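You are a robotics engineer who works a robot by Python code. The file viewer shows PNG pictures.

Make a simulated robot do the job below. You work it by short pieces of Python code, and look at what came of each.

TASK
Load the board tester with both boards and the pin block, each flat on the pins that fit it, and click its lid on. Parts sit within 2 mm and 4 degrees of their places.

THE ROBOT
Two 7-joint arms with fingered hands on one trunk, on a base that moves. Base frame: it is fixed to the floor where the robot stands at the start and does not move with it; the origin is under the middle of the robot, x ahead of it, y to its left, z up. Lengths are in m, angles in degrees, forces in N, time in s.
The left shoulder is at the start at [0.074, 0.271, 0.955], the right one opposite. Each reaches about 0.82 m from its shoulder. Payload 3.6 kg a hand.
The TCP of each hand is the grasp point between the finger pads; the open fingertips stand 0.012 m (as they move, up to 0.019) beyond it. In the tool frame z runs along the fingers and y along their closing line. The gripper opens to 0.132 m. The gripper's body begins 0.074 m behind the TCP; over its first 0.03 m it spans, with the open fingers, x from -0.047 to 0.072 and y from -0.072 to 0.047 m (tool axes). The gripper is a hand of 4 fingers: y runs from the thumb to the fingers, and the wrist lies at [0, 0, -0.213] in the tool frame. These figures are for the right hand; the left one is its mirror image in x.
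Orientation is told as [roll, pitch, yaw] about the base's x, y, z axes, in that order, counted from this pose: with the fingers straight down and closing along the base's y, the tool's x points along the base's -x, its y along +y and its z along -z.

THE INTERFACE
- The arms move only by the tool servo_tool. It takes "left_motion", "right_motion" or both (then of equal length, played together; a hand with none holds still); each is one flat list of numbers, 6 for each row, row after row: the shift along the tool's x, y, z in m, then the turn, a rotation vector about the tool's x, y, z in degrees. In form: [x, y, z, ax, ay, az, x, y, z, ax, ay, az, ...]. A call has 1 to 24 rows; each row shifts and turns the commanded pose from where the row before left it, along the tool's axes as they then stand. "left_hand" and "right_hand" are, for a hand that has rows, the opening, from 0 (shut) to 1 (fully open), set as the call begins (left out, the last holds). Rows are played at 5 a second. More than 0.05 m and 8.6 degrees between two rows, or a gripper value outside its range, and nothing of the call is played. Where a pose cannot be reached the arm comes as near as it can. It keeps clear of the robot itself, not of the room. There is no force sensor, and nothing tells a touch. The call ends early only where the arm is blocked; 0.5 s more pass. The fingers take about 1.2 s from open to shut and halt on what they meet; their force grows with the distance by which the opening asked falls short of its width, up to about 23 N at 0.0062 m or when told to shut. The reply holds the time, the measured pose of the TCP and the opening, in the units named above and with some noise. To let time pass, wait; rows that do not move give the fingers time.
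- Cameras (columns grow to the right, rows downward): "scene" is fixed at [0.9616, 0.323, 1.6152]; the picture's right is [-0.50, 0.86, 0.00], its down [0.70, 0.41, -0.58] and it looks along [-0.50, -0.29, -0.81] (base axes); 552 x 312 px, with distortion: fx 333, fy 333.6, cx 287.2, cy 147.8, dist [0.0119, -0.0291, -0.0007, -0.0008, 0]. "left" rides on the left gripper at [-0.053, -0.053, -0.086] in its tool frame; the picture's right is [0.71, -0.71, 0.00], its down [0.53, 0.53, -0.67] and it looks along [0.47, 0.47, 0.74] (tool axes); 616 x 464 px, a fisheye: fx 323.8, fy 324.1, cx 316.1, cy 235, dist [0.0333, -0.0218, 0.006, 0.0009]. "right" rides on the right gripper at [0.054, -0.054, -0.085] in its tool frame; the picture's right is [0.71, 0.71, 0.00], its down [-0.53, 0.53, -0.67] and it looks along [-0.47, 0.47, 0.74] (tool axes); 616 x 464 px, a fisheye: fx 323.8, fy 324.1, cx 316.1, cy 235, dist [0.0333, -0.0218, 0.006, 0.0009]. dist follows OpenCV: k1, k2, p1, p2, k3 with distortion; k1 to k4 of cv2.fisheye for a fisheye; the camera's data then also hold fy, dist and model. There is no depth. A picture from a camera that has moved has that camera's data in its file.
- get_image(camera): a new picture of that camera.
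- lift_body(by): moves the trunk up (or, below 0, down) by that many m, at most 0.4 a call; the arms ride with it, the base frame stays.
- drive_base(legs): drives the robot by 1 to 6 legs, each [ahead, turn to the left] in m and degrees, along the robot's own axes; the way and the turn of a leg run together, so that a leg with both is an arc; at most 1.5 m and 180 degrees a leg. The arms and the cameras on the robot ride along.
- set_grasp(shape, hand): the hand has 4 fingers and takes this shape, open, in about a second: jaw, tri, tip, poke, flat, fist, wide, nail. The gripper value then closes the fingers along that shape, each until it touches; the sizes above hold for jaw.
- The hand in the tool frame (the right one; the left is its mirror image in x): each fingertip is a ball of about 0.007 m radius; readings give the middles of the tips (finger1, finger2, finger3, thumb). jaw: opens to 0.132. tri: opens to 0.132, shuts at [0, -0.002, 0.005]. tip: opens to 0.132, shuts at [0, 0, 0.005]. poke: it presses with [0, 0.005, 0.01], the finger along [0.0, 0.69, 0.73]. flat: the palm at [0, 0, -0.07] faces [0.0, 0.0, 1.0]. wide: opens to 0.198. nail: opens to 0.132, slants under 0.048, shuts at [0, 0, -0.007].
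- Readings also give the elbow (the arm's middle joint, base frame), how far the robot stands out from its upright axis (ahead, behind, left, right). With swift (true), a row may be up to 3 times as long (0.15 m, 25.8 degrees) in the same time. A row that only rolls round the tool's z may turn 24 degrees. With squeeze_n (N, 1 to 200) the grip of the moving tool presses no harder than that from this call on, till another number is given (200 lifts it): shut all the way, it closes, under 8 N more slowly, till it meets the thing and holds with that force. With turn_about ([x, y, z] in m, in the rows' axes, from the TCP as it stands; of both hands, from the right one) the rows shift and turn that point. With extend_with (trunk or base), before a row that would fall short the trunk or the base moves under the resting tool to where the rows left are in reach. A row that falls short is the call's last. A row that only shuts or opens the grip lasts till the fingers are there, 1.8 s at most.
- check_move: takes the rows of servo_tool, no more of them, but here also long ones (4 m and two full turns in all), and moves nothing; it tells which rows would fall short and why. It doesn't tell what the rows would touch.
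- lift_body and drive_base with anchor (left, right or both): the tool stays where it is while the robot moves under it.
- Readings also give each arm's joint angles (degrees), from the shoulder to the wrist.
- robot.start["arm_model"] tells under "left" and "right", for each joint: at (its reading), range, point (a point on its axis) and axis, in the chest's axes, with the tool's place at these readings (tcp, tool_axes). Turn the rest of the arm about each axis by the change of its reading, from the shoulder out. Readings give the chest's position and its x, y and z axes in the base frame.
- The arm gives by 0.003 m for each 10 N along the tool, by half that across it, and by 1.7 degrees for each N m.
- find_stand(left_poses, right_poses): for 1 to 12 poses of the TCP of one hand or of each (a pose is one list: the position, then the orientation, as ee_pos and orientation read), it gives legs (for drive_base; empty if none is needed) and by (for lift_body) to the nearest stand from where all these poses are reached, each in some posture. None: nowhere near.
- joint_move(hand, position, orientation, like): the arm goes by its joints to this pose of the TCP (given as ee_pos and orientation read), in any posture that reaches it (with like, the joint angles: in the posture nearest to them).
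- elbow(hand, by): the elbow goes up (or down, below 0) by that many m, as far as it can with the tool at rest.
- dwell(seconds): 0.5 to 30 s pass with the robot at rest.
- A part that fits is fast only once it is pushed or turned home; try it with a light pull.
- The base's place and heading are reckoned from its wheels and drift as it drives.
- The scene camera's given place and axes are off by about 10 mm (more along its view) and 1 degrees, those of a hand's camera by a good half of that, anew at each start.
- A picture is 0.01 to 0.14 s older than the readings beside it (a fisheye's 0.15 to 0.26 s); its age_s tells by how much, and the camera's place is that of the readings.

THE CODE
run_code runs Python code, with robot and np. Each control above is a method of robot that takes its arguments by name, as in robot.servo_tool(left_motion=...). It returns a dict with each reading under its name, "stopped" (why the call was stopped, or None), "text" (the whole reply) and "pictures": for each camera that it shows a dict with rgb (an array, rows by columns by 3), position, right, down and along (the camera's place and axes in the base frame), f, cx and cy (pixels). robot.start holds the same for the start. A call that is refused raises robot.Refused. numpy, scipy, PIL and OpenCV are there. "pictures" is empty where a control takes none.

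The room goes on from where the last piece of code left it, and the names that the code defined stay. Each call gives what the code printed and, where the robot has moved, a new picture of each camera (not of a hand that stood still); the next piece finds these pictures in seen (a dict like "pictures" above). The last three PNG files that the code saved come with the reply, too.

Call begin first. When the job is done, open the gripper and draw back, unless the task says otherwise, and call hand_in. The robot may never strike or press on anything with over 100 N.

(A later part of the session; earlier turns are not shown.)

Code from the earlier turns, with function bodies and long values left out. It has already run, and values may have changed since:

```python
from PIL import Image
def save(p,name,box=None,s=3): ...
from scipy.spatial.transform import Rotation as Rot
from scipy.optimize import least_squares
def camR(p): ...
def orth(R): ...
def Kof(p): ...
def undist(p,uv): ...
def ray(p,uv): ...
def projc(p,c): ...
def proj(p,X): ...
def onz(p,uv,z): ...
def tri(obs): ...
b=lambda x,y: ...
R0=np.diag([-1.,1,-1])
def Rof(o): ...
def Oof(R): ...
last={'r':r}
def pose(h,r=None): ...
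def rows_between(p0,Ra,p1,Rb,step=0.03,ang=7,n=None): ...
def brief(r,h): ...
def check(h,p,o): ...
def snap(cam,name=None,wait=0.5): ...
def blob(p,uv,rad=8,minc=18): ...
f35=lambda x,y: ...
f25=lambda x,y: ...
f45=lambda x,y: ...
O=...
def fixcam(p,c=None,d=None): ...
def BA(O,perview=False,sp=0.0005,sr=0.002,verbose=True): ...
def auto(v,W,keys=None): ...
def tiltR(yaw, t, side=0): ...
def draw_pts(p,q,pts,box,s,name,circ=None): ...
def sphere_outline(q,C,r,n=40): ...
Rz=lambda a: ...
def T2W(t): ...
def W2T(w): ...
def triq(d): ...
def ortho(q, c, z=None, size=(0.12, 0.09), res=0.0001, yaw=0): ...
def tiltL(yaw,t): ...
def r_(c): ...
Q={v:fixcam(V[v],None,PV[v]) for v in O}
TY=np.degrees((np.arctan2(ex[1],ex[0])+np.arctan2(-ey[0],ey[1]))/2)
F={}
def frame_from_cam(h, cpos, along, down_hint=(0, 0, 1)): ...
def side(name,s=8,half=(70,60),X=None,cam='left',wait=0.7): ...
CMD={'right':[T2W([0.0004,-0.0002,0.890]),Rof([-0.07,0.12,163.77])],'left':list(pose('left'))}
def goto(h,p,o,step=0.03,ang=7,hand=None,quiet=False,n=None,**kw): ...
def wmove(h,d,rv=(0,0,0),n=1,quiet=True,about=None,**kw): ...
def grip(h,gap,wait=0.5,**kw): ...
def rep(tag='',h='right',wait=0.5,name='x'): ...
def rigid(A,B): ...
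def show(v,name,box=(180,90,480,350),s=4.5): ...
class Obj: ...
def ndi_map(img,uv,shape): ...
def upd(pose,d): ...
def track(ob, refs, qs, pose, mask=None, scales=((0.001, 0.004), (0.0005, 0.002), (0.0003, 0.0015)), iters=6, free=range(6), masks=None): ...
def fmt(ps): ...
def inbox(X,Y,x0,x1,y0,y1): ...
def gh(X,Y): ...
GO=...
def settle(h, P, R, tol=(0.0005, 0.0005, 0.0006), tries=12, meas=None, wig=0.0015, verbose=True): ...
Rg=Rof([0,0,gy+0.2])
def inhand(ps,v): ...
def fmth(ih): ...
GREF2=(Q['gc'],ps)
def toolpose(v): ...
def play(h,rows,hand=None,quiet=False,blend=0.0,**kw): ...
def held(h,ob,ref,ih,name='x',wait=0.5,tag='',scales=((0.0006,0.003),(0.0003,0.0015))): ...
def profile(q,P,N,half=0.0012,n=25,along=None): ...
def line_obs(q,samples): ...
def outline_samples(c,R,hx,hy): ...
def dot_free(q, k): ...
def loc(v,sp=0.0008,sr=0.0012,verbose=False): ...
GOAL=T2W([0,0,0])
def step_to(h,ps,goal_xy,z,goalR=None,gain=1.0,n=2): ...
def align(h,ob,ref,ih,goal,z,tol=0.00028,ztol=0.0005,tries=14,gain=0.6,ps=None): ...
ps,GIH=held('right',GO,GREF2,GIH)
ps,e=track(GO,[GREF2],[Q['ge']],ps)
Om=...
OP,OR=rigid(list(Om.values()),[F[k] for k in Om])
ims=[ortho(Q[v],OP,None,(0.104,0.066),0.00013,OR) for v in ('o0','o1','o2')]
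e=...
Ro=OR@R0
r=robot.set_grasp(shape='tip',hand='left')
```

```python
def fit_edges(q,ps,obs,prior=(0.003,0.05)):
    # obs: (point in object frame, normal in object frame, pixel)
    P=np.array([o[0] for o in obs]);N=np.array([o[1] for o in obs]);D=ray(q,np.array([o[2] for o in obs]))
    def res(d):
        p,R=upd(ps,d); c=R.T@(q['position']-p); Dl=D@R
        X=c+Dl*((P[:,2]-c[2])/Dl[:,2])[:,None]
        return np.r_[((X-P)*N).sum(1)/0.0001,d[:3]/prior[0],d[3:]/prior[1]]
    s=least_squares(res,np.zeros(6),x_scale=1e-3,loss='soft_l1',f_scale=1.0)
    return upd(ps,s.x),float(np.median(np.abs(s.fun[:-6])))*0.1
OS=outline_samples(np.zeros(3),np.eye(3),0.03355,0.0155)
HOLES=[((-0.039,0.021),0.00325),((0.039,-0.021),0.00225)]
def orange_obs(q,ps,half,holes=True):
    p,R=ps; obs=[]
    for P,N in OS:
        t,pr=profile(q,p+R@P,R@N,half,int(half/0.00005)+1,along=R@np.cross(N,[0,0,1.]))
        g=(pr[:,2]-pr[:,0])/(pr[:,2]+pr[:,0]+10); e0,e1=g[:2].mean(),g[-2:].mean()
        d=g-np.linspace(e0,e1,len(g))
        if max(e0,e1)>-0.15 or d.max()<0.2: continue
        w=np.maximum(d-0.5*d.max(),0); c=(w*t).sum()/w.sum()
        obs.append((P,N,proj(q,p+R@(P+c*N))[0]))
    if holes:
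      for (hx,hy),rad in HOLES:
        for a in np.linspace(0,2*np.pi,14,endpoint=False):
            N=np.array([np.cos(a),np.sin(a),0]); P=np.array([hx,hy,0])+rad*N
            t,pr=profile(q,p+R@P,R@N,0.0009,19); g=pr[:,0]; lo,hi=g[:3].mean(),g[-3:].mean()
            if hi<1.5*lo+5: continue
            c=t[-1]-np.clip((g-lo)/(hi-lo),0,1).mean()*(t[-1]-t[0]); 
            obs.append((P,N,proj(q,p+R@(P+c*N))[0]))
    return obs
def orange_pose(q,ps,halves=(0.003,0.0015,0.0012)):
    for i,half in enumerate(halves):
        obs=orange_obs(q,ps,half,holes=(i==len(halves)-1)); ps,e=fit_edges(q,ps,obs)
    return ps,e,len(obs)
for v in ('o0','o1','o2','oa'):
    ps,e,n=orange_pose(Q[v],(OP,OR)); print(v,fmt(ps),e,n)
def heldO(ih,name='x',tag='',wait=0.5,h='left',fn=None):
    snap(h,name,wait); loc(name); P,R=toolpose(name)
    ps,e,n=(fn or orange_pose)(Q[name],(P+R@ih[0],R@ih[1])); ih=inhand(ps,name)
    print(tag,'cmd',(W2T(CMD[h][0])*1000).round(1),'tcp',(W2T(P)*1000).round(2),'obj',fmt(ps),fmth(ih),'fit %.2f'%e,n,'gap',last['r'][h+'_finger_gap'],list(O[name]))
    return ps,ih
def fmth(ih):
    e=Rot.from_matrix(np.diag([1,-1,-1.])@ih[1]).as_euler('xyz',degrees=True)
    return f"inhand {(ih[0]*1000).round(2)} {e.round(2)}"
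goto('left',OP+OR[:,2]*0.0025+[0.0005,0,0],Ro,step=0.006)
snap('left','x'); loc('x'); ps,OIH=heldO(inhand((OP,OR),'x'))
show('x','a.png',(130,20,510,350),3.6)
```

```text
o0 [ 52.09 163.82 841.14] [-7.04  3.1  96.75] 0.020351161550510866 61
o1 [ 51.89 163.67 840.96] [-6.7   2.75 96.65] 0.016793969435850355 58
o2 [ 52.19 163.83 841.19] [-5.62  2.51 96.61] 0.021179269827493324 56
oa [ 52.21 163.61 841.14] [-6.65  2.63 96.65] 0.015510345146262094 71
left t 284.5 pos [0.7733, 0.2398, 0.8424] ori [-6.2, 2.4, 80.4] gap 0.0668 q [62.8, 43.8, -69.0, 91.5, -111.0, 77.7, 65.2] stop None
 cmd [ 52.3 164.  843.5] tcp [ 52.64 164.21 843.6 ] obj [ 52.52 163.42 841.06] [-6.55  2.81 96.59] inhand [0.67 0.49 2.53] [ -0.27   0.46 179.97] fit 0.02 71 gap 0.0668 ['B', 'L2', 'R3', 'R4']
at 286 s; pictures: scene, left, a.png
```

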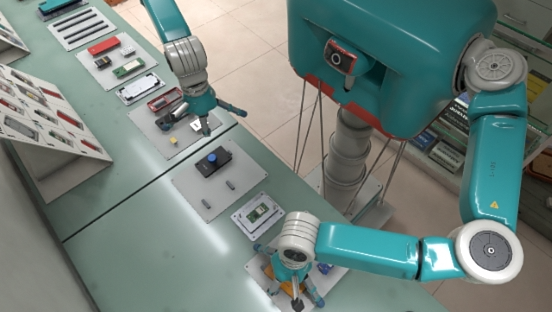

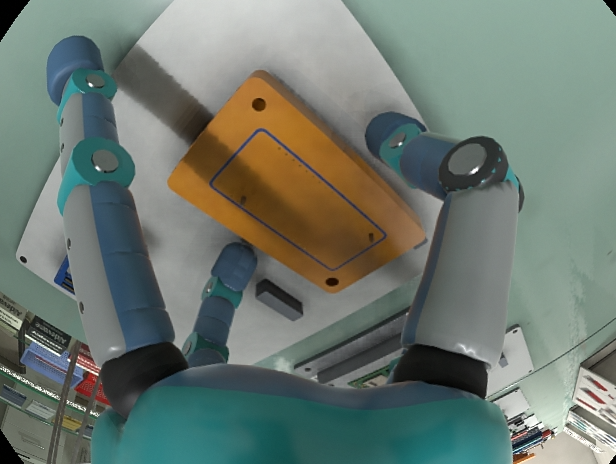

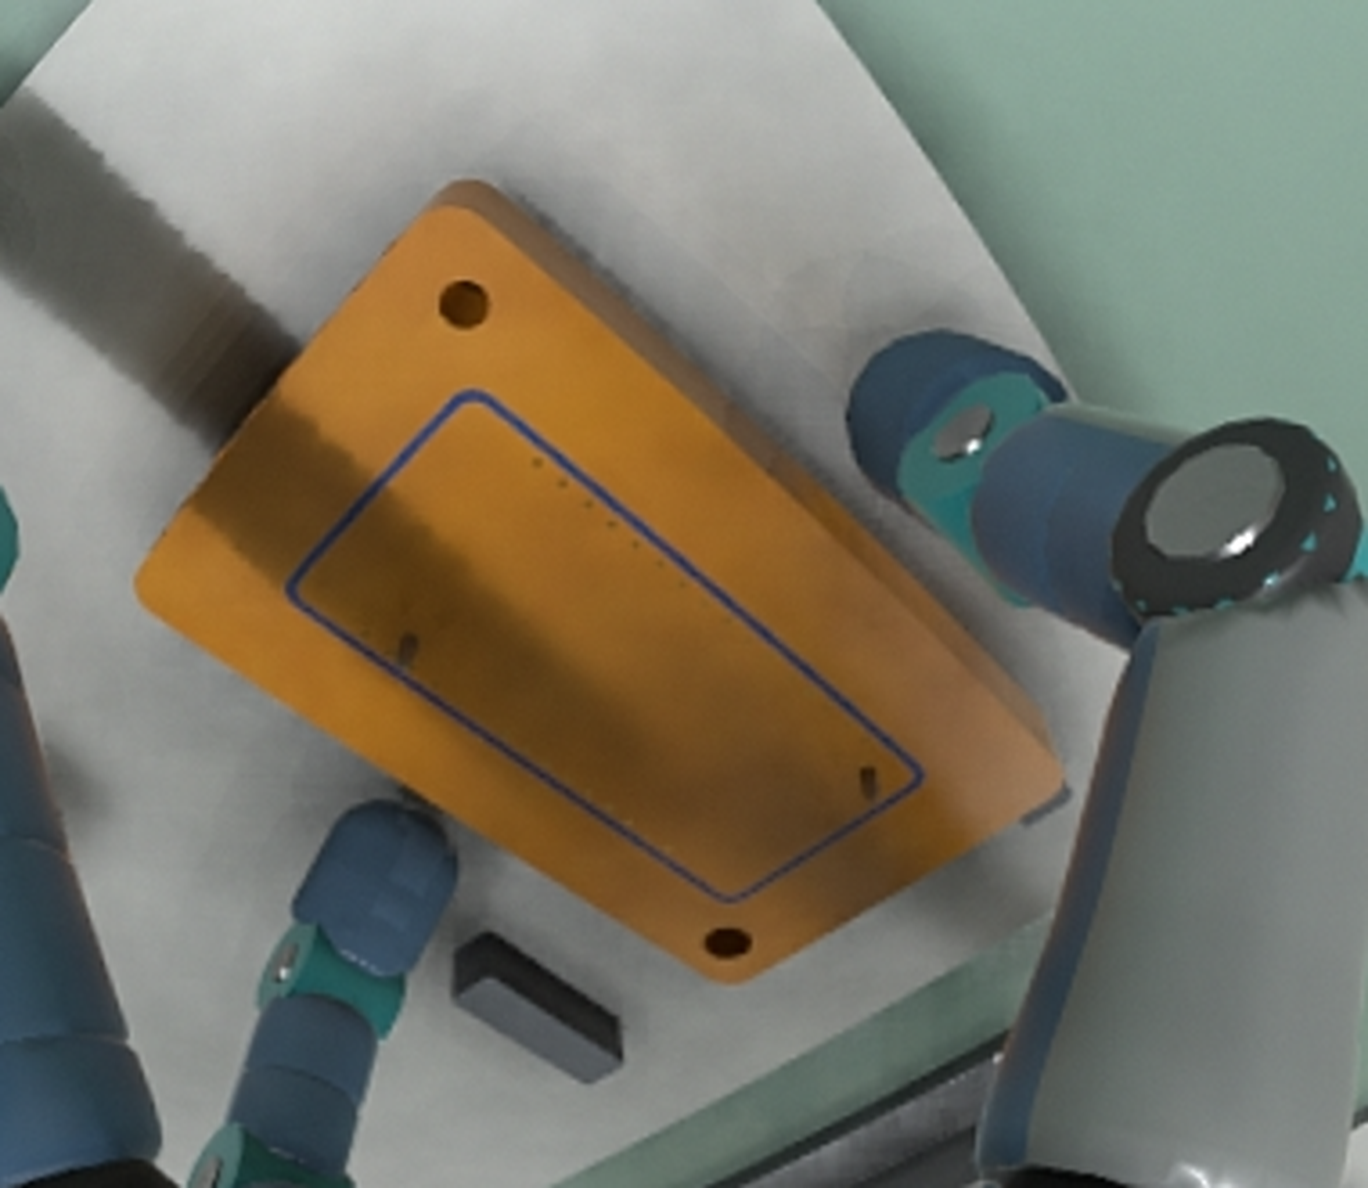

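```python
play('left',[[0.0006,0.0003,0.0012,0,0,0]],quiet=True)
ps,OIH=heldO(OIH)
grip('left',0,squeeze_n=12,wait=1.0)
ps,OIH=heldO(OIH)
wmove('left',[0,0,0.006],n=3)
ps,OIH=heldO(OIH)
ps,OIH=heldO(OIH,wait=1.5)
show('x','a.png',(130,20,510,350),3.6)
```

```text
cmd [ 52.2 163.4 842.3] tcp [ 52.63 163.62 842.73] obj [ 52.36 163.44 841.23] [-6.69  2.74 96.58] inhand [0.09 0.45 1.46] [ -0.3    0.43 179.94] fit 0.02 71 gap 0.0668 ['B', 'L2', 'R3', 'R4']
gap 0.0518 [[-0.0822, -0.0002, 0.0026], [-0.0005, 0.033, 0.0049], [0.0801, 0.0001, 0.0018], [-0.0001, -0.0309, 0.0049]]
 cmd [ 52.2 163.4 842.3] tcp [ 52.65 163.42 842.57] obj [ 52.68 163.5  841.5 ] [-5.94  3.02 96.52] inhand [-0.12  0.09  1.06] [  0.45   0.73 179.95] fit 0.02 71 gap 0.0518 ['B', 'L2', 'R3']
 cmd [ 52.2 163.4 848.3] tcp [ 52.42 162.91 848.33] obj [ 52.44 162.98 847.28] [-5.94  3.1  96.63] inhand [-0.12  0.09  1.05] [  0.41   0.71 179.94] fit 0.02 71 gap 0.0518 ['B', 'L2', 'R3']
 cmd [ 52.2 163.4 848.3] tcp [ 52.27 162.93 848.12] obj [ 52.29 163.01 847.05] [-5.9   3.1  96.64] inhand [-0.12  0.09  1.06] [  0.44   0.72 179.95] fit 0.02 72 gap 0.0518 ['B', 'L2', 'R3', 'R4']
at 292 s; pictures: scene, left, a.png
```

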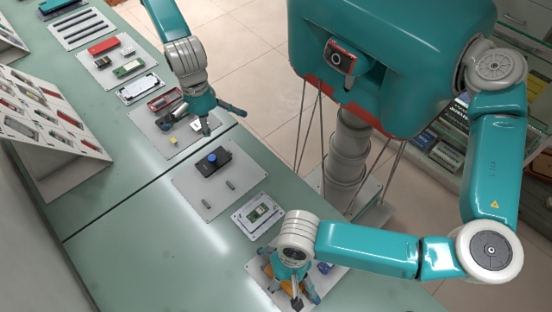

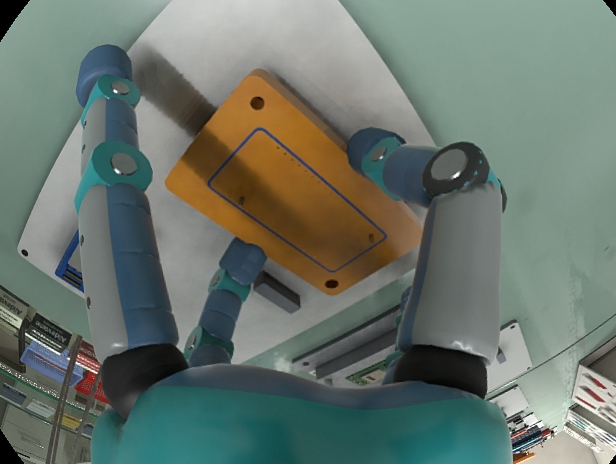

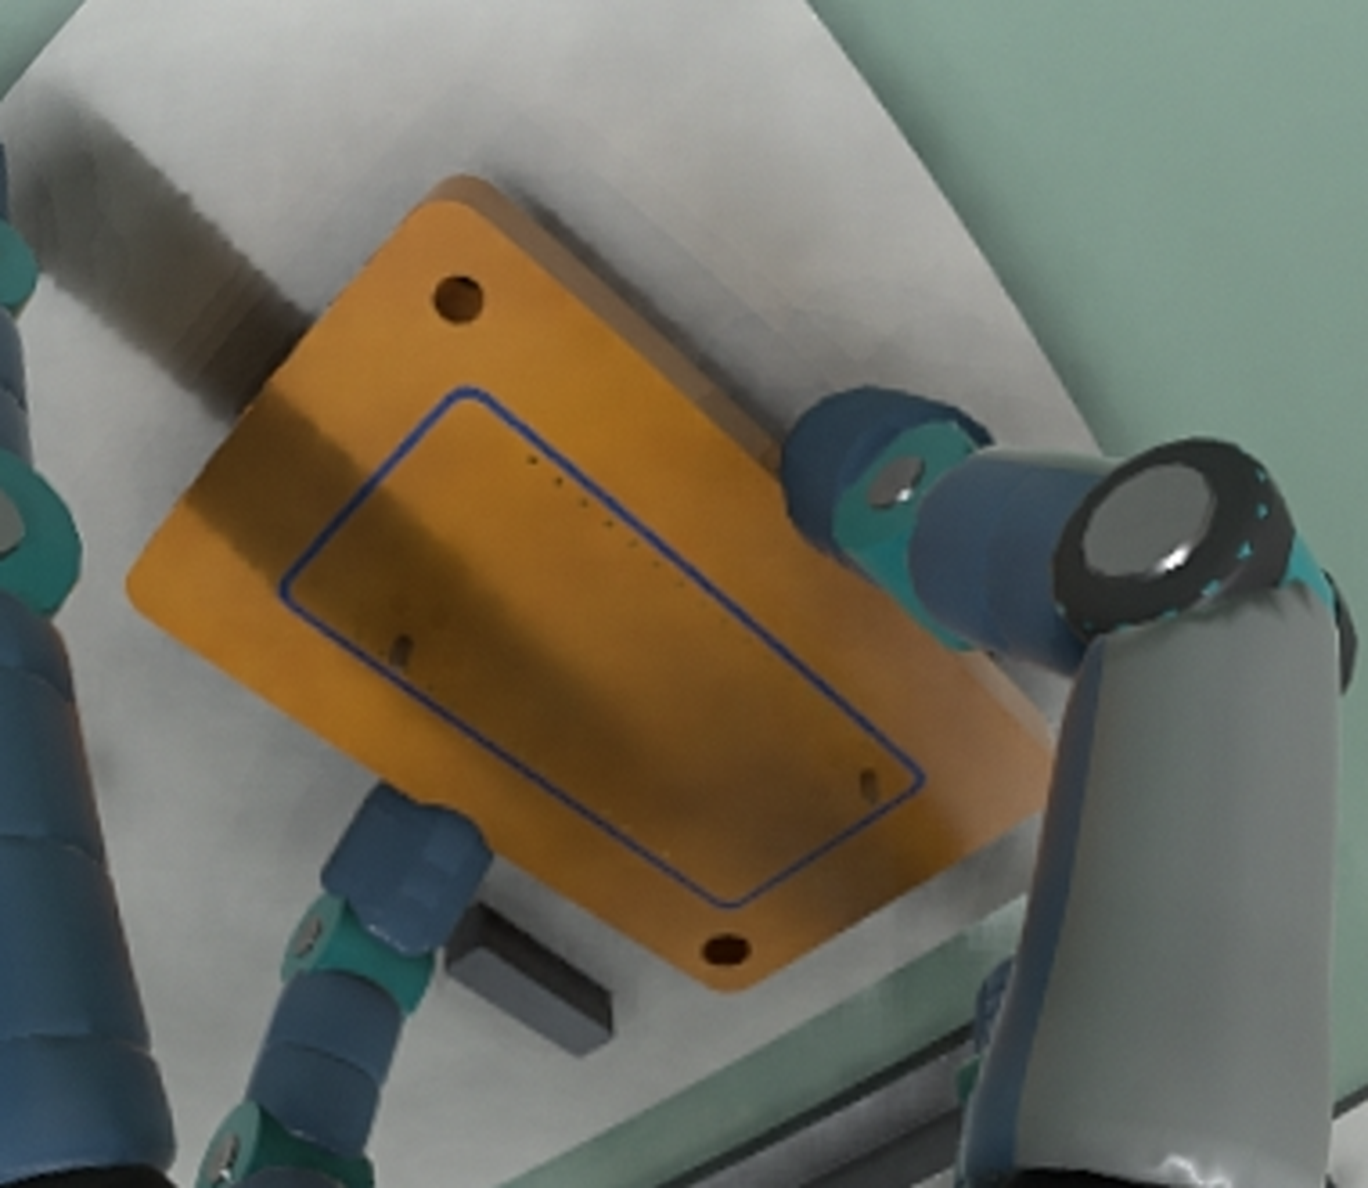

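```python
def place_pose(ih,P,R):
    Rt=R@ih[1].T; return P-Rt@ih[0],Rt
wmove('left',[0,0,0.05],n=4)
pp,R=place_pose(OIH,T2W([0.03,0.12,0.90]),Rz(TY)); print(check('left',pp,R))
goto('left',pp,R,ang=5)
pp,R=place_pose(OIH,T2W([0,0,0.895]),Rz(TY))
goto('left',pp,R,step=0.02)
ps,OIH=heldO(OIH)
pp,R=place_pose(OIH,T2W([0,0,0.880]),Rz(TY))
goto('left',pp,R,step=0.008)
ps,OIH=heldO(OIH); loc('x',verbose=True)
show('x','a.png',(130,0,510,350),3.6)
```

```text
every row is in reach
left fingertips at the last pose, as now bent (base frame): [[0.82, 0.18, 0.902], [0.75, 0.234, 0.896], [0.665, 0.226, 0.897], [0.732, 0.174, 0.897]]
left t 298.1 pos [0.7425, 0.2039, 0.9014] ori [-0.2, -0.9, -16.3] gap 0.0518 q [73.9, 41.3, -73.1, 92.8, -98.9, 83.9, -25.5] stop None
left t 300.1 pos [0.6788, 0.0966, 0.8954] ori [-0.3, -0.9, -16.2] gap 0.0518 q [78.0, 23.7, -75.0, 86.7, -101.0, 85.2, -13.5] stop None
 cmd [ -0.1  -0.1 896.1] tcp [  0.19  -0.09 895.08] obj [  0.37  -0.06 894.1 ] [ 0.11 -0.14  0.12] inhand [-0.16  0.04  0.99] [  0.43   0.7  179.95] fit 0.02 78 gap 0.0518 ['C', 'L4', 'R2']
left t 301.5 pos [0.6794, 0.0967, 0.8817] ori [-0.3, -0.9, -16.2] gap 0.0518 q [76.9, 23.2, -75.9, 85.8, -102.2, 83.9, -13.9] stop None
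 cmd [ -0.2  -0.  881. ] tcp [  0.21   0.44 880.36] obj [  0.38   0.48 879.37] [ 0.16 -0.09  0.17] inhand [-0.16  0.04  0.99] [  0.46   0.7  179.94] fit 0.02 78 gap 0.0518 ['C', 'L1', 'L3', 'L4', 'R2']
x ['C', 'L1', 'L3', 'L4', 'R2'] lines 0 d [-0.81  0.44 -0.1 ] [0.04 0.01 0.01] res [-0.3 -1.6  0.1 -0.3  4.4  0.8 -1.1  0.4 -0.4  0.9]
at 302 s; pictures: scene, left, a.png
```

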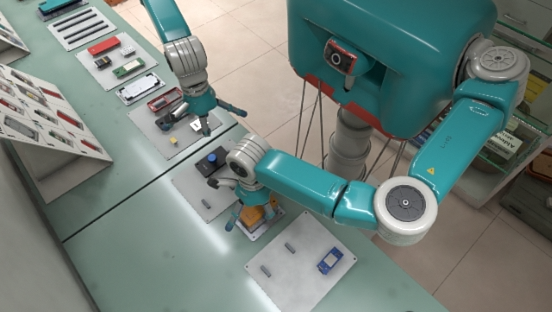

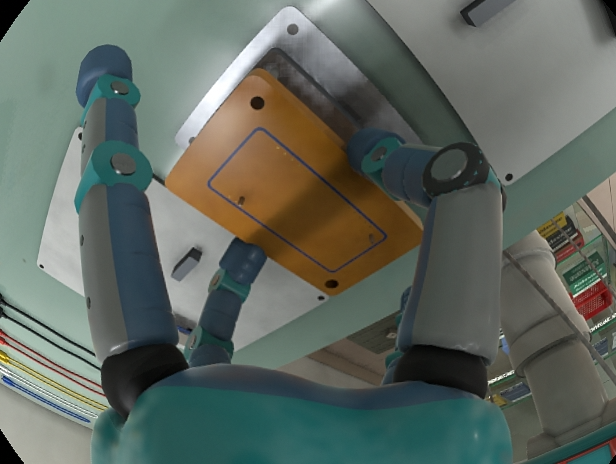

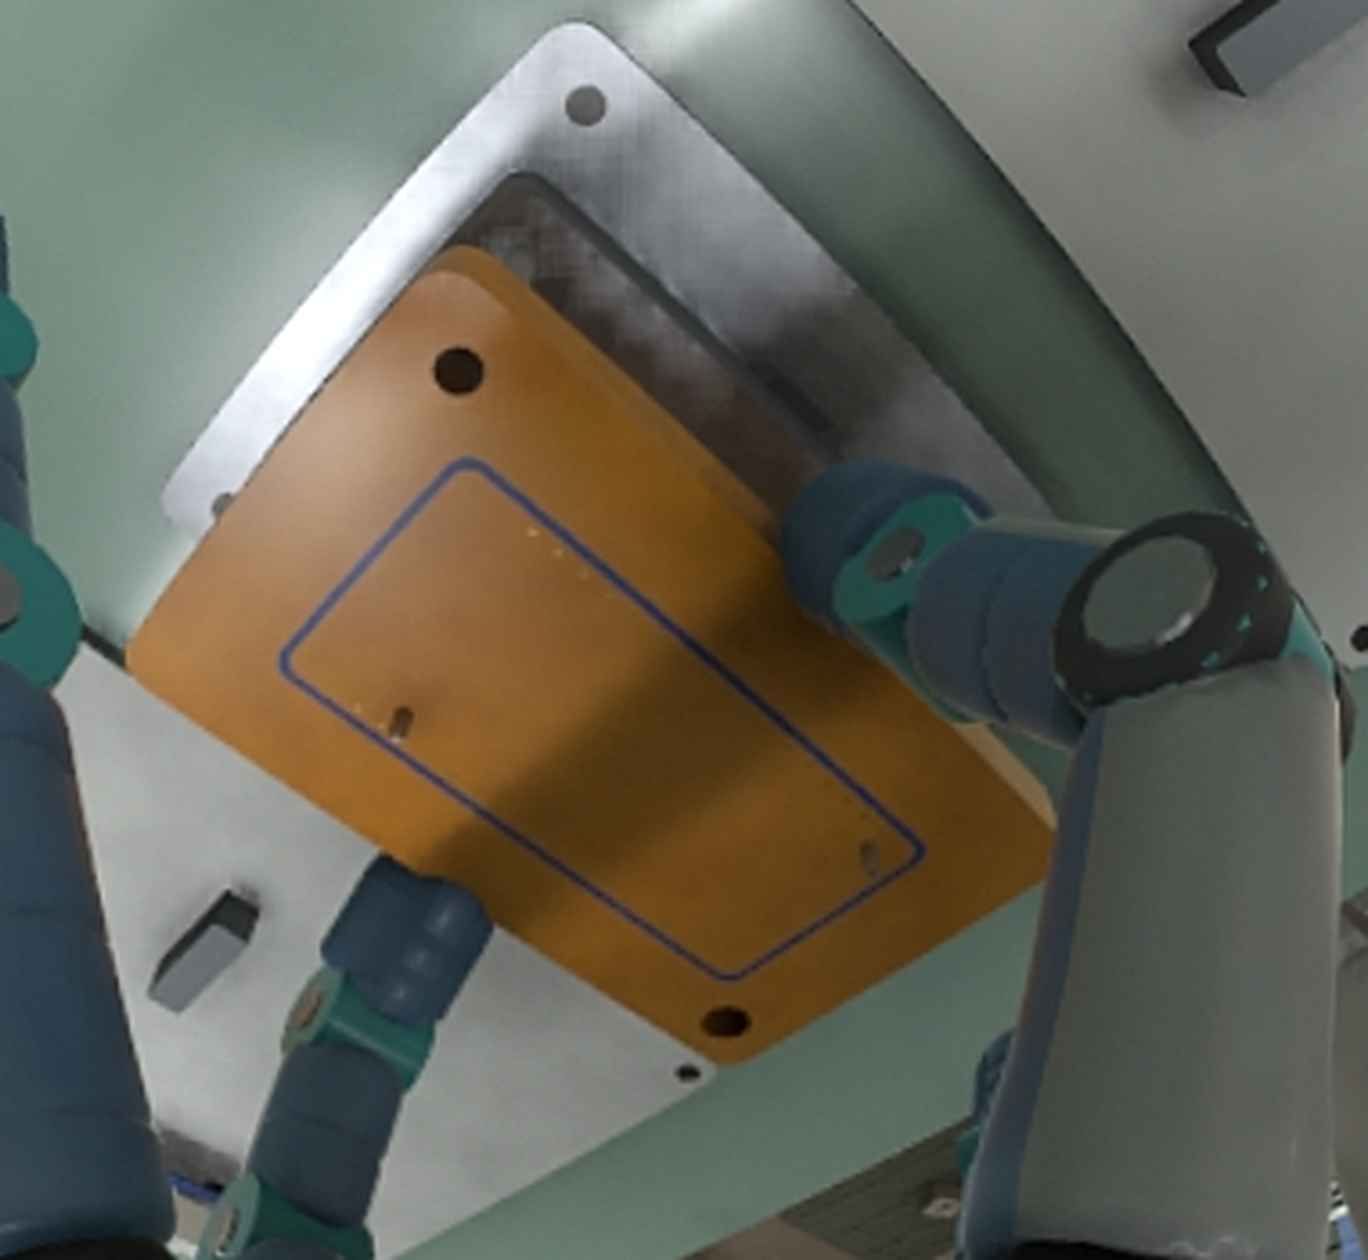

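```python
def align2(h,meas,ih,goal,z,tol=0.0003,ztol=0.0006,tries=12,gain=0.6,ps=None):
    for i in range(tries):
        if ps is None or i>0: ps,ih=meas(ih,tag=i)
        e=ps[0]-np.r_[goal[:2],z]
        if np.hypot(*e[:2])<tol and abs(e[2])<ztol: return ps,ih,True
        if i<tries-1:
            d=-gain*e
            if abs(e[2])>0.002: d[2]=-e[2]*0.9
            wmove(h,d@Rz(TY),n=max(1,int(abs(d[2])/0.002)))
    return ps,ih,False
def insert(h,meas,ih,ps,goal,zend,dz=0.001,maxn=12,lat=0.0005,push=0.0007,ang=1.2):
    ih0=ih
    for i in range(maxn):
        e=(ps[0]-goal)@Rz(TY)
        if ps[0][2]<zend: return ps,ih,'reached'
        wmove(h,[-0.5*e[0],-0.5*e[1],-dz if np.hypot(*e[:2])<lat else -0.0002],n=max(1,int(dz/0.001)))
        ps,ih=meas(ih,tag=i)
        da=np.degrees(Rot.from_matrix(ih0[1].T@ih[1]).magnitude())
        if ih0[0][2]-ih[0][2]>push or da>ang: return ps,ih,'pushback'
    return ps,ih,'maxn'
wmove('left',[0,0,0],rv=(-0.1,0.1,-0.15),about=ps[0])
ps,OIH,ok=align2('left',heldO,OIH,GOAL,0.8732); print(ok)
if ok:
    ps,OIH,why=insert('left',heldO,OIH,ps,GOAL,0.868,maxn=8); print(why)
show('x','a.png',(130,0,510,350),3.6)
```

```text
0 cmd [ -0.2  -0.  881. ] tcp [  0.45   0.49 880.7 ] obj [  0.64   1.03 879.51] [-0.36 -0.12  0.14] inhand [-0.17  0.55  1.19] [ -0.04   0.7  179.93] fit 0.02 78 gap 0.0515 ['C', 'L1', 'L3', 'L4', 'R2']
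1 cmd [ -0.6  -0.6 875.3] tcp [  0.22   0.65 874.3 ] obj [  0.4    1.21 873.09] [-0.32 -0.05  0.13] inhand [-0.17  0.56  1.21] [ -0.05   0.72 179.94] fit 0.02 78 gap 0.0515 ['C', 'L1', 'L3', 'L4', 'R2']
2 cmd [ -0.8  -1.4 875.4] tcp [  0.52   0.1  875.3 ] obj [  0.7    0.64 874.12] [-0.35 -0.05  0.17] inhand [-0.17  0.55  1.19] [ -0.05   0.72 179.94] fit 0.02 78 gap 0.0515 ['C', 'L1', 'L3', 'L4', 'R2']
3 cmd [ -1.2  -1.8 874.8] tcp [ -0.8   -0.92 874.12] obj [ -0.61  -0.37 872.94] [-0.33 -0.04  0.14] inhand [-0.17  0.55  1.19] [ -0.07   0.7  179.93] fit 0.02 78 gap 0.0515 ['C', 'L1', 'L3', 'L4', 'R2']
4 cmd [ -0.8  -1.5 875. ] tcp [ -0.69  -0.81 874.14] obj [ -0.51  -0.25 872.93] [-0.31 -0.03  0.16] inhand [-0.17  0.56  1.21] [ -0.05   0.72 179.93] fit 0.02 78 gap 0.0515 ['C', 'L1', 'L3', 'L4', 'R2']
5 cmd [ -0.5  -1.4 875.1] tcp [  0.12  -0.76 874.  ] obj [  0.3   -0.22 872.8 ] [-0.31 -0.07  0.14] inhand [-0.17  0.55  1.2 ] [ -0.05   0.73 179.94] fit 0.02 78 gap 0.0515 ['L1', 'L3', 'L4', 'R2']
6 cmd [ -0.7  -1.3 875.4] tcp [  0.16  -0.83 874.04] obj [  0.34  -0.28 872.83] [-0.31 -0.06  0.14] inhand [-0.17  0.56  1.21] [ -0.06   0.72 179.94] fit 0.02 78 gap 0.0515 ['C', 'L1', 'L3', 'L4', 'R2']
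7 cmd [ -0.9  -1.1 875.6] tcp [ -0.4    0.69 873.94] obj [ -0.22   1.25 872.73] [-0.34 -0.06  0.14] inhand [-0.17  0.56  1.21] [ -0.04   0.72 179.93] fit 0.02 78 gap 0.0515 ['C', 'L1', 'L3', 'L4', 'R2']
8 cmd [ -0.8  -1.8 875.9] tcp [ -0.23  -0.42 875.19] obj [ -0.05   0.15 873.95] [-0.35 -0.12  0.17] inhand [-0.16  0.58  1.24] [ -0.01   0.76 179.95] fit 0.02 78 gap 0.0515 ['C', 'L1', 'L3', 'L4', 'R2']
9 cmd [ -0.8  -1.9 875.4] tcp [ -0.25  -0.4  875.16] obj [ -0.06   0.15 873.96] [-0.39 -0.16  0.15] inhand [-0.17  0.55  1.2 ] [ -0.05   0.71 179.94] fit 0.02 78 gap 0.0515 ['C', 'L1', 'L3', 'L4', 'R2']
10 cmd [ -0.7  -2.  875. ] tcp [ -0.71  -1.22 874.83] obj [ -0.54  -0.65 873.6 ] [-0.35 -0.14  0.12] inhand [-0.16  0.57  1.23] [ -0.03   0.76 179.94] fit 0.02 78 gap 0.0515 ['L1', 'L3', 'L4', 'R2']
11 cmd [ -0.4  -1.6 874.7] tcp [ -0.5   -1.01 874.81] obj [ -0.31  -0.46 873.6 ] [-0.37 -0.15  0.15] inhand [-0.17  0.56  1.21] [ -0.04   0.71 179.93] fit 0.02 77 gap 0.0515 ['C', 'L1', 'L3', 'L4', 'R2']
False
at 313 s; pictures: scene, left, a.png
```

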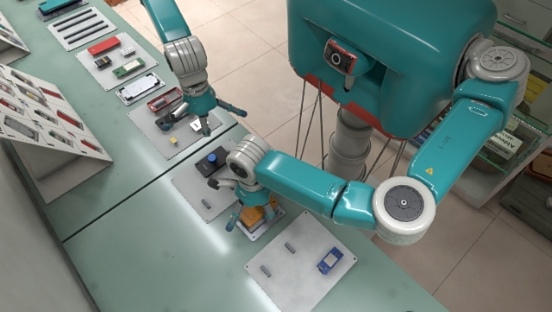

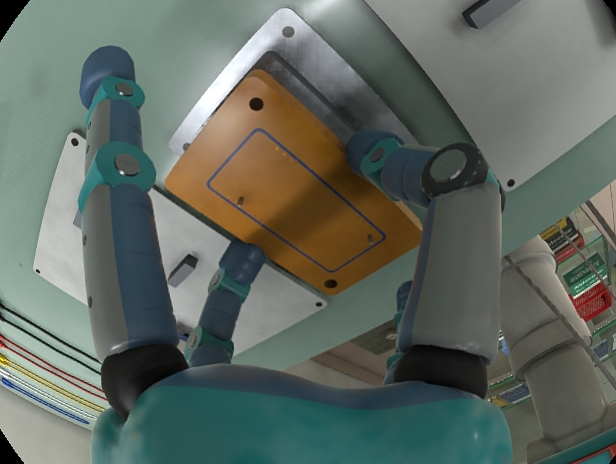

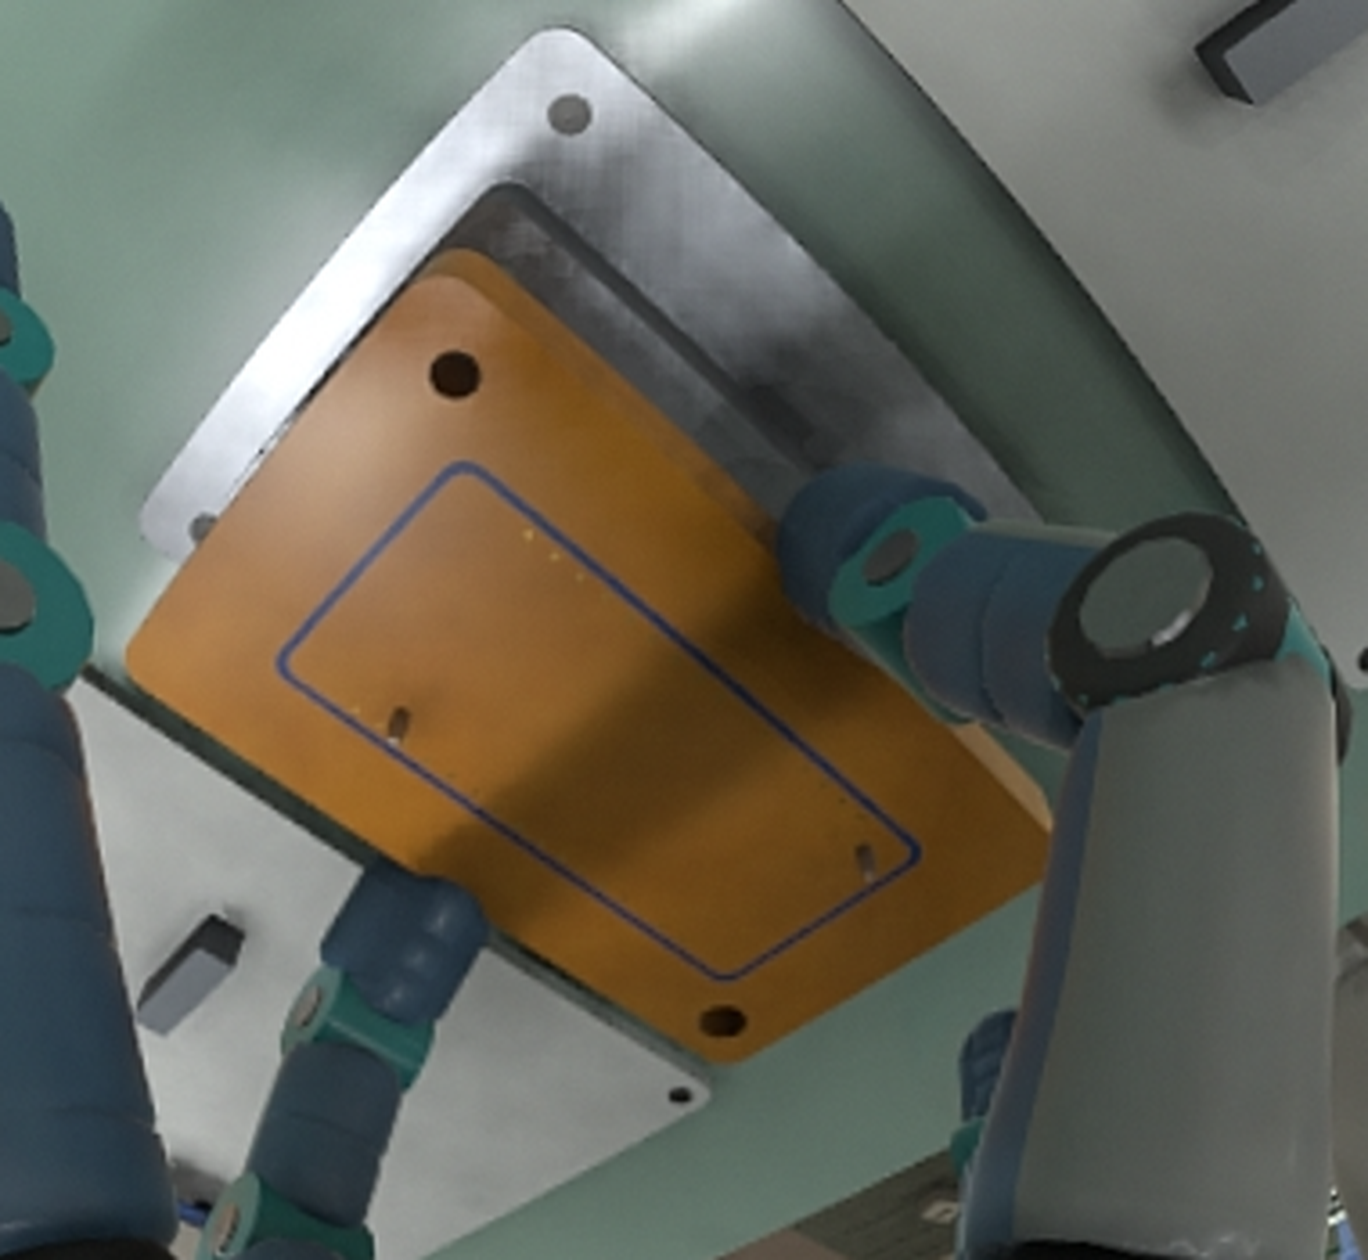

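```python
ps,OIH,why=insert('left',heldO,OIH,ps,GOAL,0.865,maxn=12,lat=0.0008); print(why)
show('x','a.png',(130,0,510,350),3.6)
```

```text
0 cmd [ -0.2  -1.4 873.7] tcp [ -0.19  -0.12 873.18] obj [ -0.01   0.43 871.98] [-0.37 -0.11  0.13] inhand [-0.16  0.55  1.2 ] [ -0.07   0.71 179.94] fit 0.02 78 gap 0.0515 ['C', 'L1', 'L3', 'L4', 'R2']
1 cmd [ -0.2  -1.6 872.7] tcp [ -0.12  -0.23 872.6 ] obj [  0.07   0.31 871.41] [-0.36 -0.11  0.12] inhand [-0.17  0.55  1.2 ] [ -0.06   0.73 179.93] fit 0.02 78 gap 0.0515 ['C', 'L1', 'L3', 'L4', 'R2']
2 cmd [ -0.3  -1.8 871.7] tcp [ -0.63  -0.19 871.53] obj [ -0.44   0.37 870.32] [-0.36 -0.11  0.13] inhand [-0.17  0.56  1.21] [ -0.06   0.73 179.94] fit 0.02 78 gap 0.0515 ['C', 'L1', 'L3', 'L4', 'R2']
3 cmd [ -0.1  -2.  870.7] tcp [  0.31  -0.73 870.19] obj [  0.48  -0.14 868.92] [-0.24  0.77  0.11] inhand [-0.16  0.59  1.26] [  0.01   1.56 179.93] fit 0.02 78 gap 0.0512 ['C', 'L1', 'L3', 'L4', 'R2']
4 cmd [ -0.3  -1.9 869.7] tcp [ -0.27  -0.62 869.  ] obj [ -0.08  -0.05 867.78] [-0.35 -0.04  0.16] inhand [-0.17  0.57  1.22] [ -0.05   0.75 179.93] fit 0.02 78 gap 0.0512 ['L1', 'L3', 'L4', 'R2']
5 cmd [ -0.3  -1.9 868.7] tcp [ -0.12  -0.12 867.95] obj [  0.01   0.29 866.6 ] [-0.29 -0.27  0.04] inhand [-0.11  0.42  1.35] [  0.01   0.53 179.87] fit 0.01 77 gap 0.0508 ['C', 'L1', 'L3', 'L4', 'R2']
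6 cmd [ -0.3  -2.  867.7] tcp [  0.06  -0.64 866.83] obj [  0.28  -0.24 865.6 ] [-0.41  0.45 -0.02] inhand [-0.2   0.4   1.23] [ -0.08   1.29 179.79] fit 0.01 74 gap 0.0508 ['L1', 'L3', 'L4', 'R2']
7 cmd [ -0.4  -1.9 866.7] tcp [ -0.42  -0.74 865.67] obj [ -0.15  -0.31 864.4 ] [-0.33  1.21 -0.01] inhand [-0.25  0.44  1.27] [ -0.05   2.01 179.81] fit 0.02 75 gap 0.0508 ['C', 'L1', 'L3', 'L4', 'R2']
pushback
at 322 s; pictures: scene, left, a.png
```

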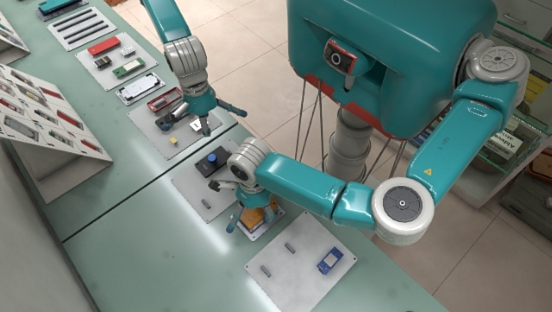

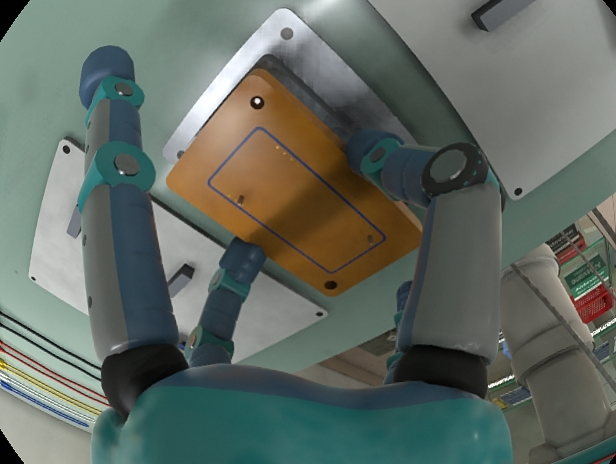

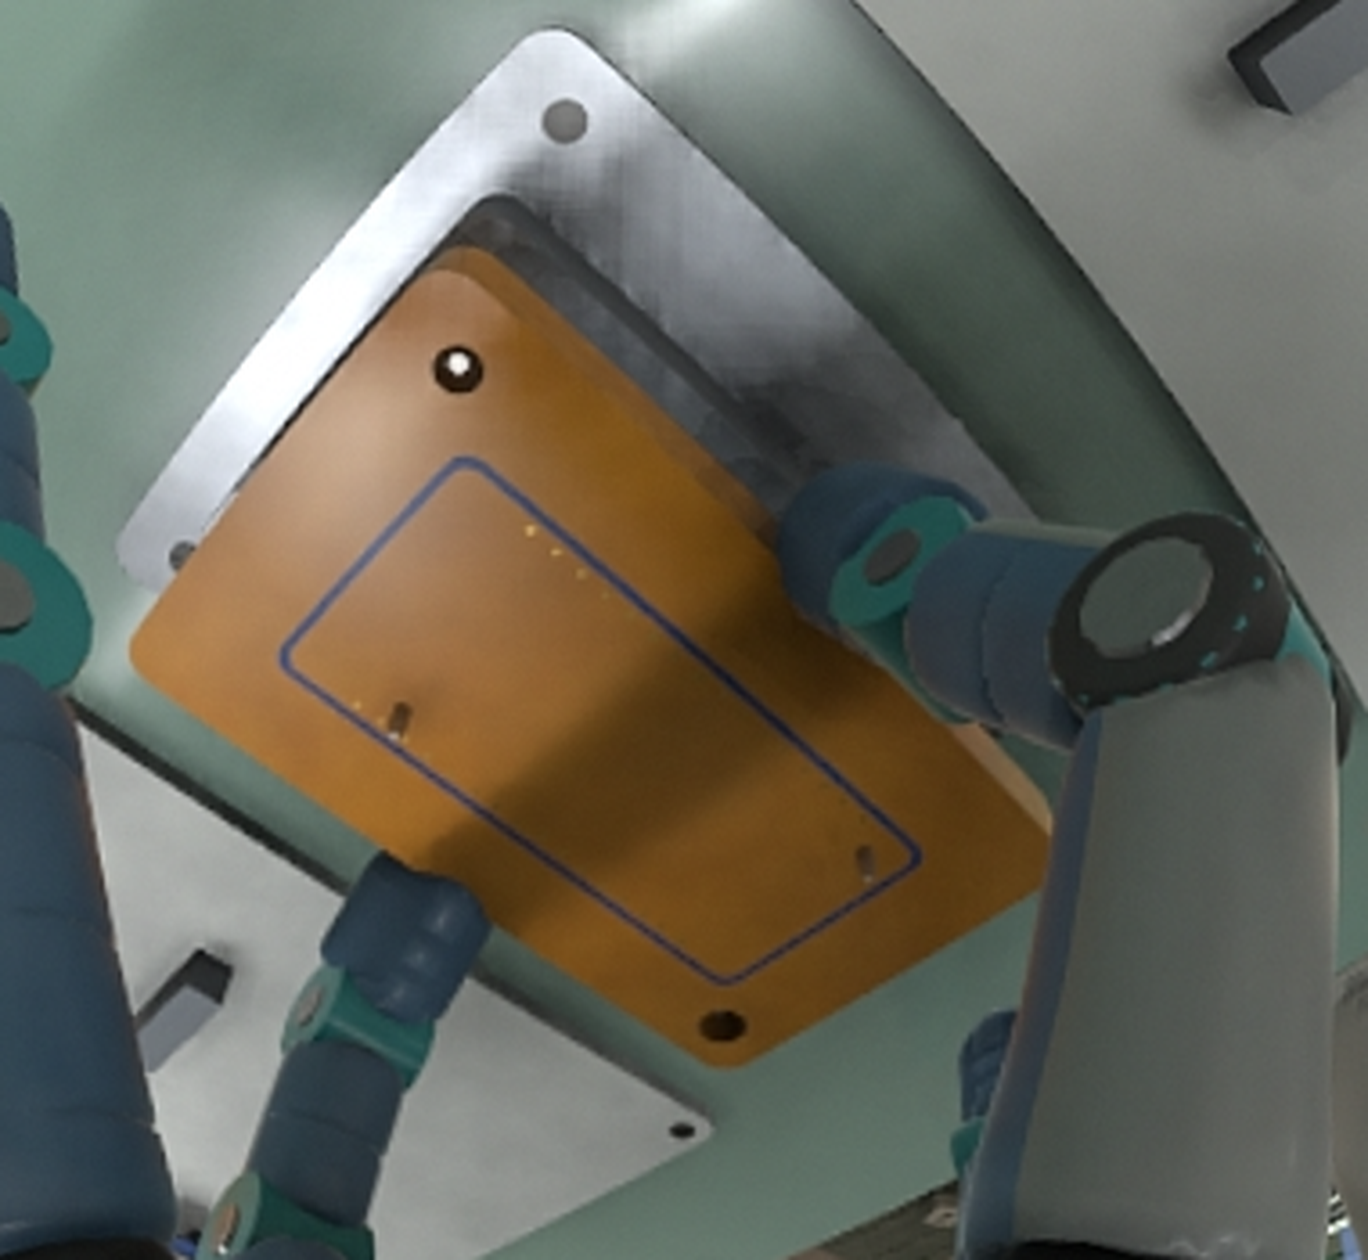

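```python
wmove('left',[0,0.0003,0])
ps,OIH,why=insert('left',heldO,OIH,ps,GOAL,0.8475,dz=0.0015,maxn=16,lat=0.0008,ang=2.6,push=0.0006); print(why)
show('x','a.png',(130,0,510,350),3.6)
```

```text
0 cmd [ -0.3  -1.4 865.2] tcp [ -0.25  -0.12 864.58] obj [ -0.09   0.22 863.32] [-0.45 -1.15 -0.06] inhand [-0.14  0.34  1.26] [ -0.15  -0.38 179.76] fit 0.02 70 gap 0.0508 ['C', 'L1', 'L3', 'L4', 'R2']
1 cmd [ -0.3  -1.5 863.7] tcp [ -0.7   -0.03 862.81] obj [ -0.46   0.33 861.46] [-0.46 -2.05  0.03] inhand [-0.22  0.37  1.36] [ -0.08  -1.19 179.79] fit 0.02 60 gap 0.0511 ['L1', 'L3', 'L4', 'R2']
pushback
at 324 s; pictures: scene, a.png
```

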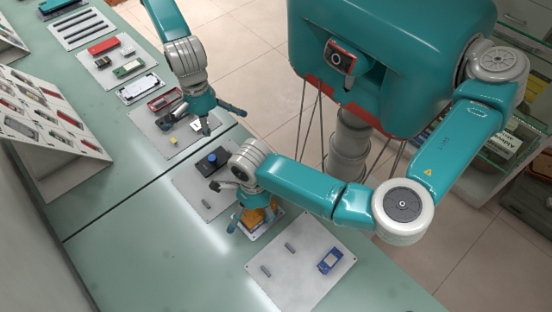

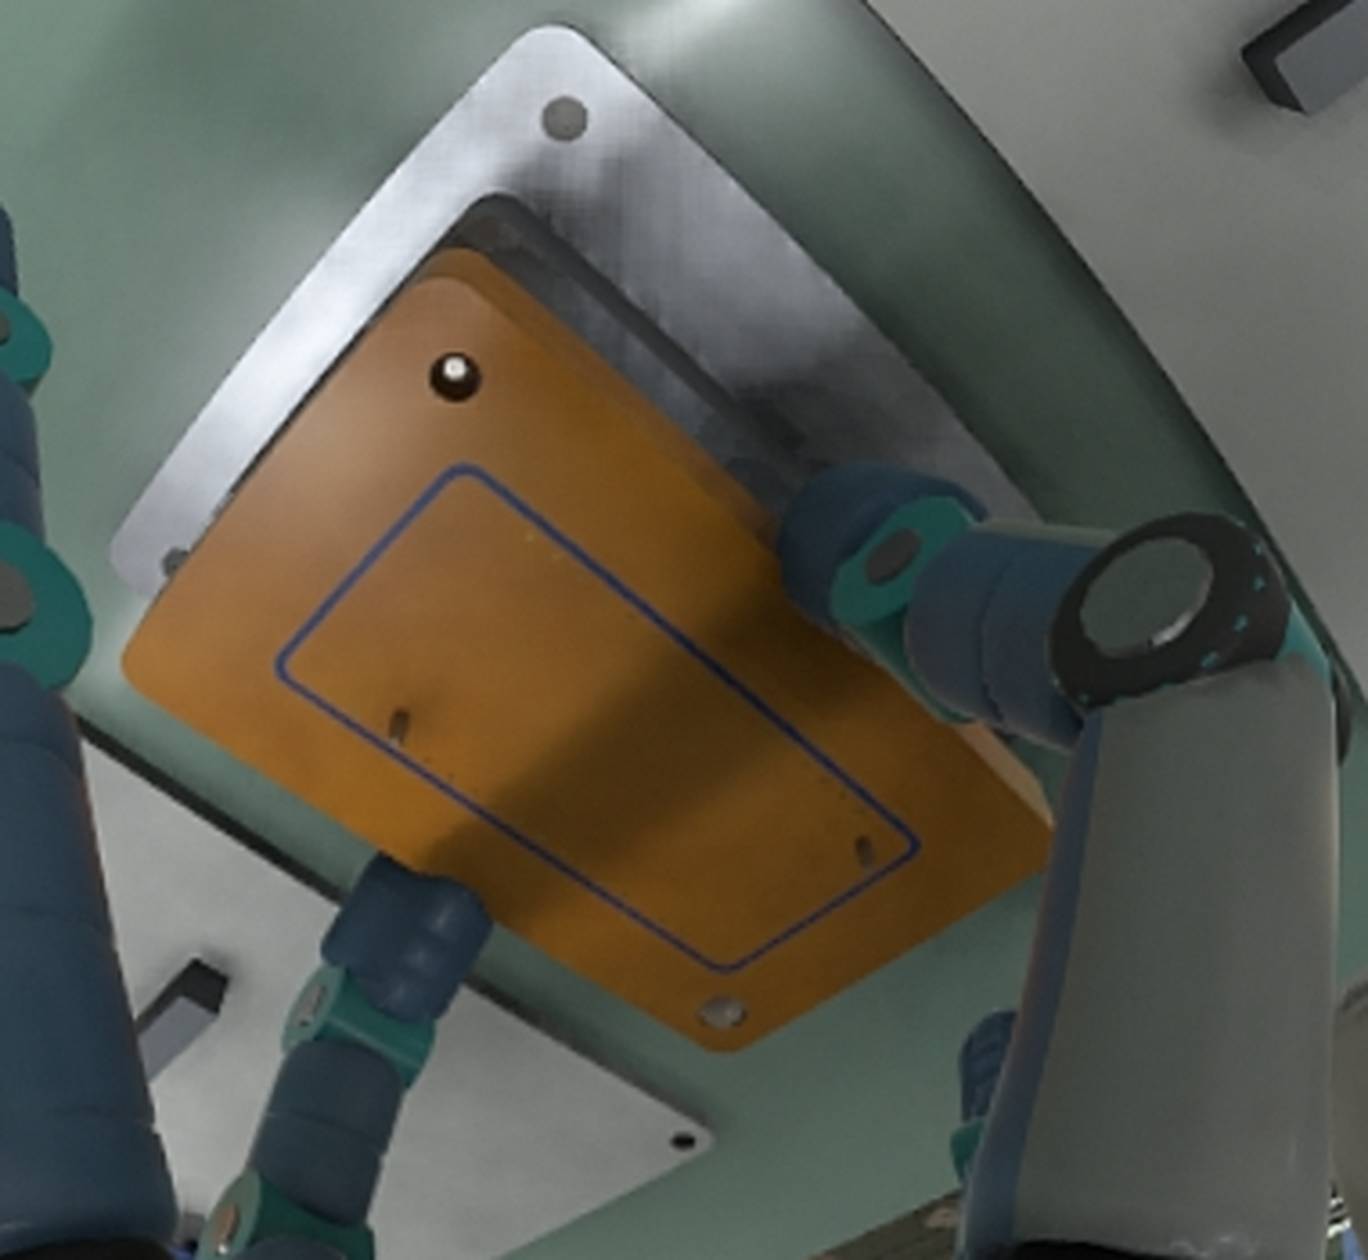

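```python
HOLES=[]
def tilt(ps): return np.degrees(np.arccos(np.clip(ps[1][2,2],-1,1)))
def insert2(h,meas,ih,ps,goal,zend,dz=0.0015,maxn=14,push=0.0007,ang=3.2,gain=0.7):
    z0=ih[0][2]
    for i in range(maxn):
        e=(ps[0]-goal)@Rz(TY)
        if ps[0][2]<zend: return ps,ih,'reached'
        wmove(h,[-gain*e[0],-gain*e[1],-dz],n=2)
        ps,ih=meas(ih,tag=i)
        if z0-ih[0][2]>push or tilt(ps)>ang: return ps,ih,'pushback'
    return ps,ih,'maxn'
wmove('left',[0.0002,-0.0003,0]); ps,OIH=heldO(OIH)
ps,OIH,why=insert2('left',heldO,OIH,ps,GOAL,0.8485); print(why)
show('x','a.png',(130,0,510,350),3.6)
```

```text
cmd [ -0.1  -1.8 863.7] tcp [  0.17  -0.15 862.79] obj [  0.31   0.22 861.43] [-0.4  -0.35  0.04] inhand [-0.12  0.38  1.36] [ -0.09   0.48 179.86] fit 0.01 50 gap 0.0511 ['C', 'L1', 'L3', 'L4', 'R2']
0 cmd [ -0.3  -2.  862.2] tcp [  0.17  -0.7  861.66] obj [  0.27  -0.27 860.4 ] [-0.43 -0.69 -0.08] inhand [-0.08  0.43  1.25] [ -0.11   0.18 179.74] fit 0.01 50 gap 0.0511 ['C', 'L1', 'L3', 'L4', 'R2']
1 cmd [ -0.5  -1.8 860.7] tcp [ -0.31  -0.72 860.5 ] obj [ -0.1   -0.31 859.19] [-0.37  0.3  -0.09] inhand [-0.19  0.41  1.31] [ -0.09   1.12 179.73] fit 0.01 50 gap 0.0511 ['C', 'L1', 'L3', 'L4', 'R2']
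2 cmd [ -0.4  -1.6 859.2] tcp [ -0.08  -0.76 858.73] obj [  0.09  -0.27 857.36] [-0.44 -0.31 -0.04] inhand [-0.15  0.49  1.37] [ -0.17   0.49 179.76] fit 0.01 50 gap 0.0511 ['C', 'L1', 'L3', 'L4', 'R2']
3 cmd [ -0.5  -1.4 857.7] tcp [  0.35  -0.76 857.65] obj [  0.22  -0.25 856.28] [-0.47 -1.16 -0.02] inhand [0.15 0.52 1.36] [ -0.2   -0.39 179.79] fit 0.01 50 gap 0.0511 ['C', 'L1', 'L3', 'L4', 'R2']
4 cmd [ -0.6  -1.2 856.2] tcp [ -0.04  -0.21 855.64] obj [  0.07   0.23 854.25] [-0.51 -1.22  0.01] inhand [-0.1   0.45  1.39] [ -0.19  -0.4  179.79] fit 0.01 50 gap 0.0511 ['C', 'L1', 'L3', 'L4', 'R2']
5 cmd [ -0.7  -1.4 854.7] tcp [ -0.16   0.08 854.73] obj [ -0.1    0.29 853.39] [-0.46 -1.55 -0.06] inhand [-0.05  0.22  1.34] [ -0.11  -0.68 179.76] fit 0.01 49 gap 0.0509 ['C', 'L1', 'L3', 'L4', 'R2']
6 cmd [ -0.6  -1.6 853.2] tcp [ -0.23  -0.24 852.91] obj [ -0.11   0.06 851.49] [-0.48 -0.39  0.09] inhand [-0.1   0.31  1.42] [ -0.17   0.42 179.88] fit 0.01 50 gap 0.0509 ['C', 'L1', 'L3', 'L4', 'R2']
7 cmd [ -0.5  -1.6 851.7] tcp [ -0.63  -0.18 851.77] obj [ -0.42   0.13 850.36] [-0.44 -0.19  0.  ] inhand [-0.2   0.31  1.4 ] [ -0.15   0.63 179.8 ] fit 0.01 50 gap 0.0509 ['C', 'L1', 'L3', 'L4', 'R2']
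8 cmd [ -0.2  -1.7 850.2] tcp [ -0.37  -0.03 849.73] obj [ -0.26   0.3  848.27] [-0.48 -0.29  0.02] inhand [-0.1   0.33  1.46] [ -0.15   0.53 179.81] fit 0.01 50 gap 0.0509 ['C', 'L1', 'L3', 'L4', 'R2']
reached
at 335 s; pictures: scene, left, a.png
```

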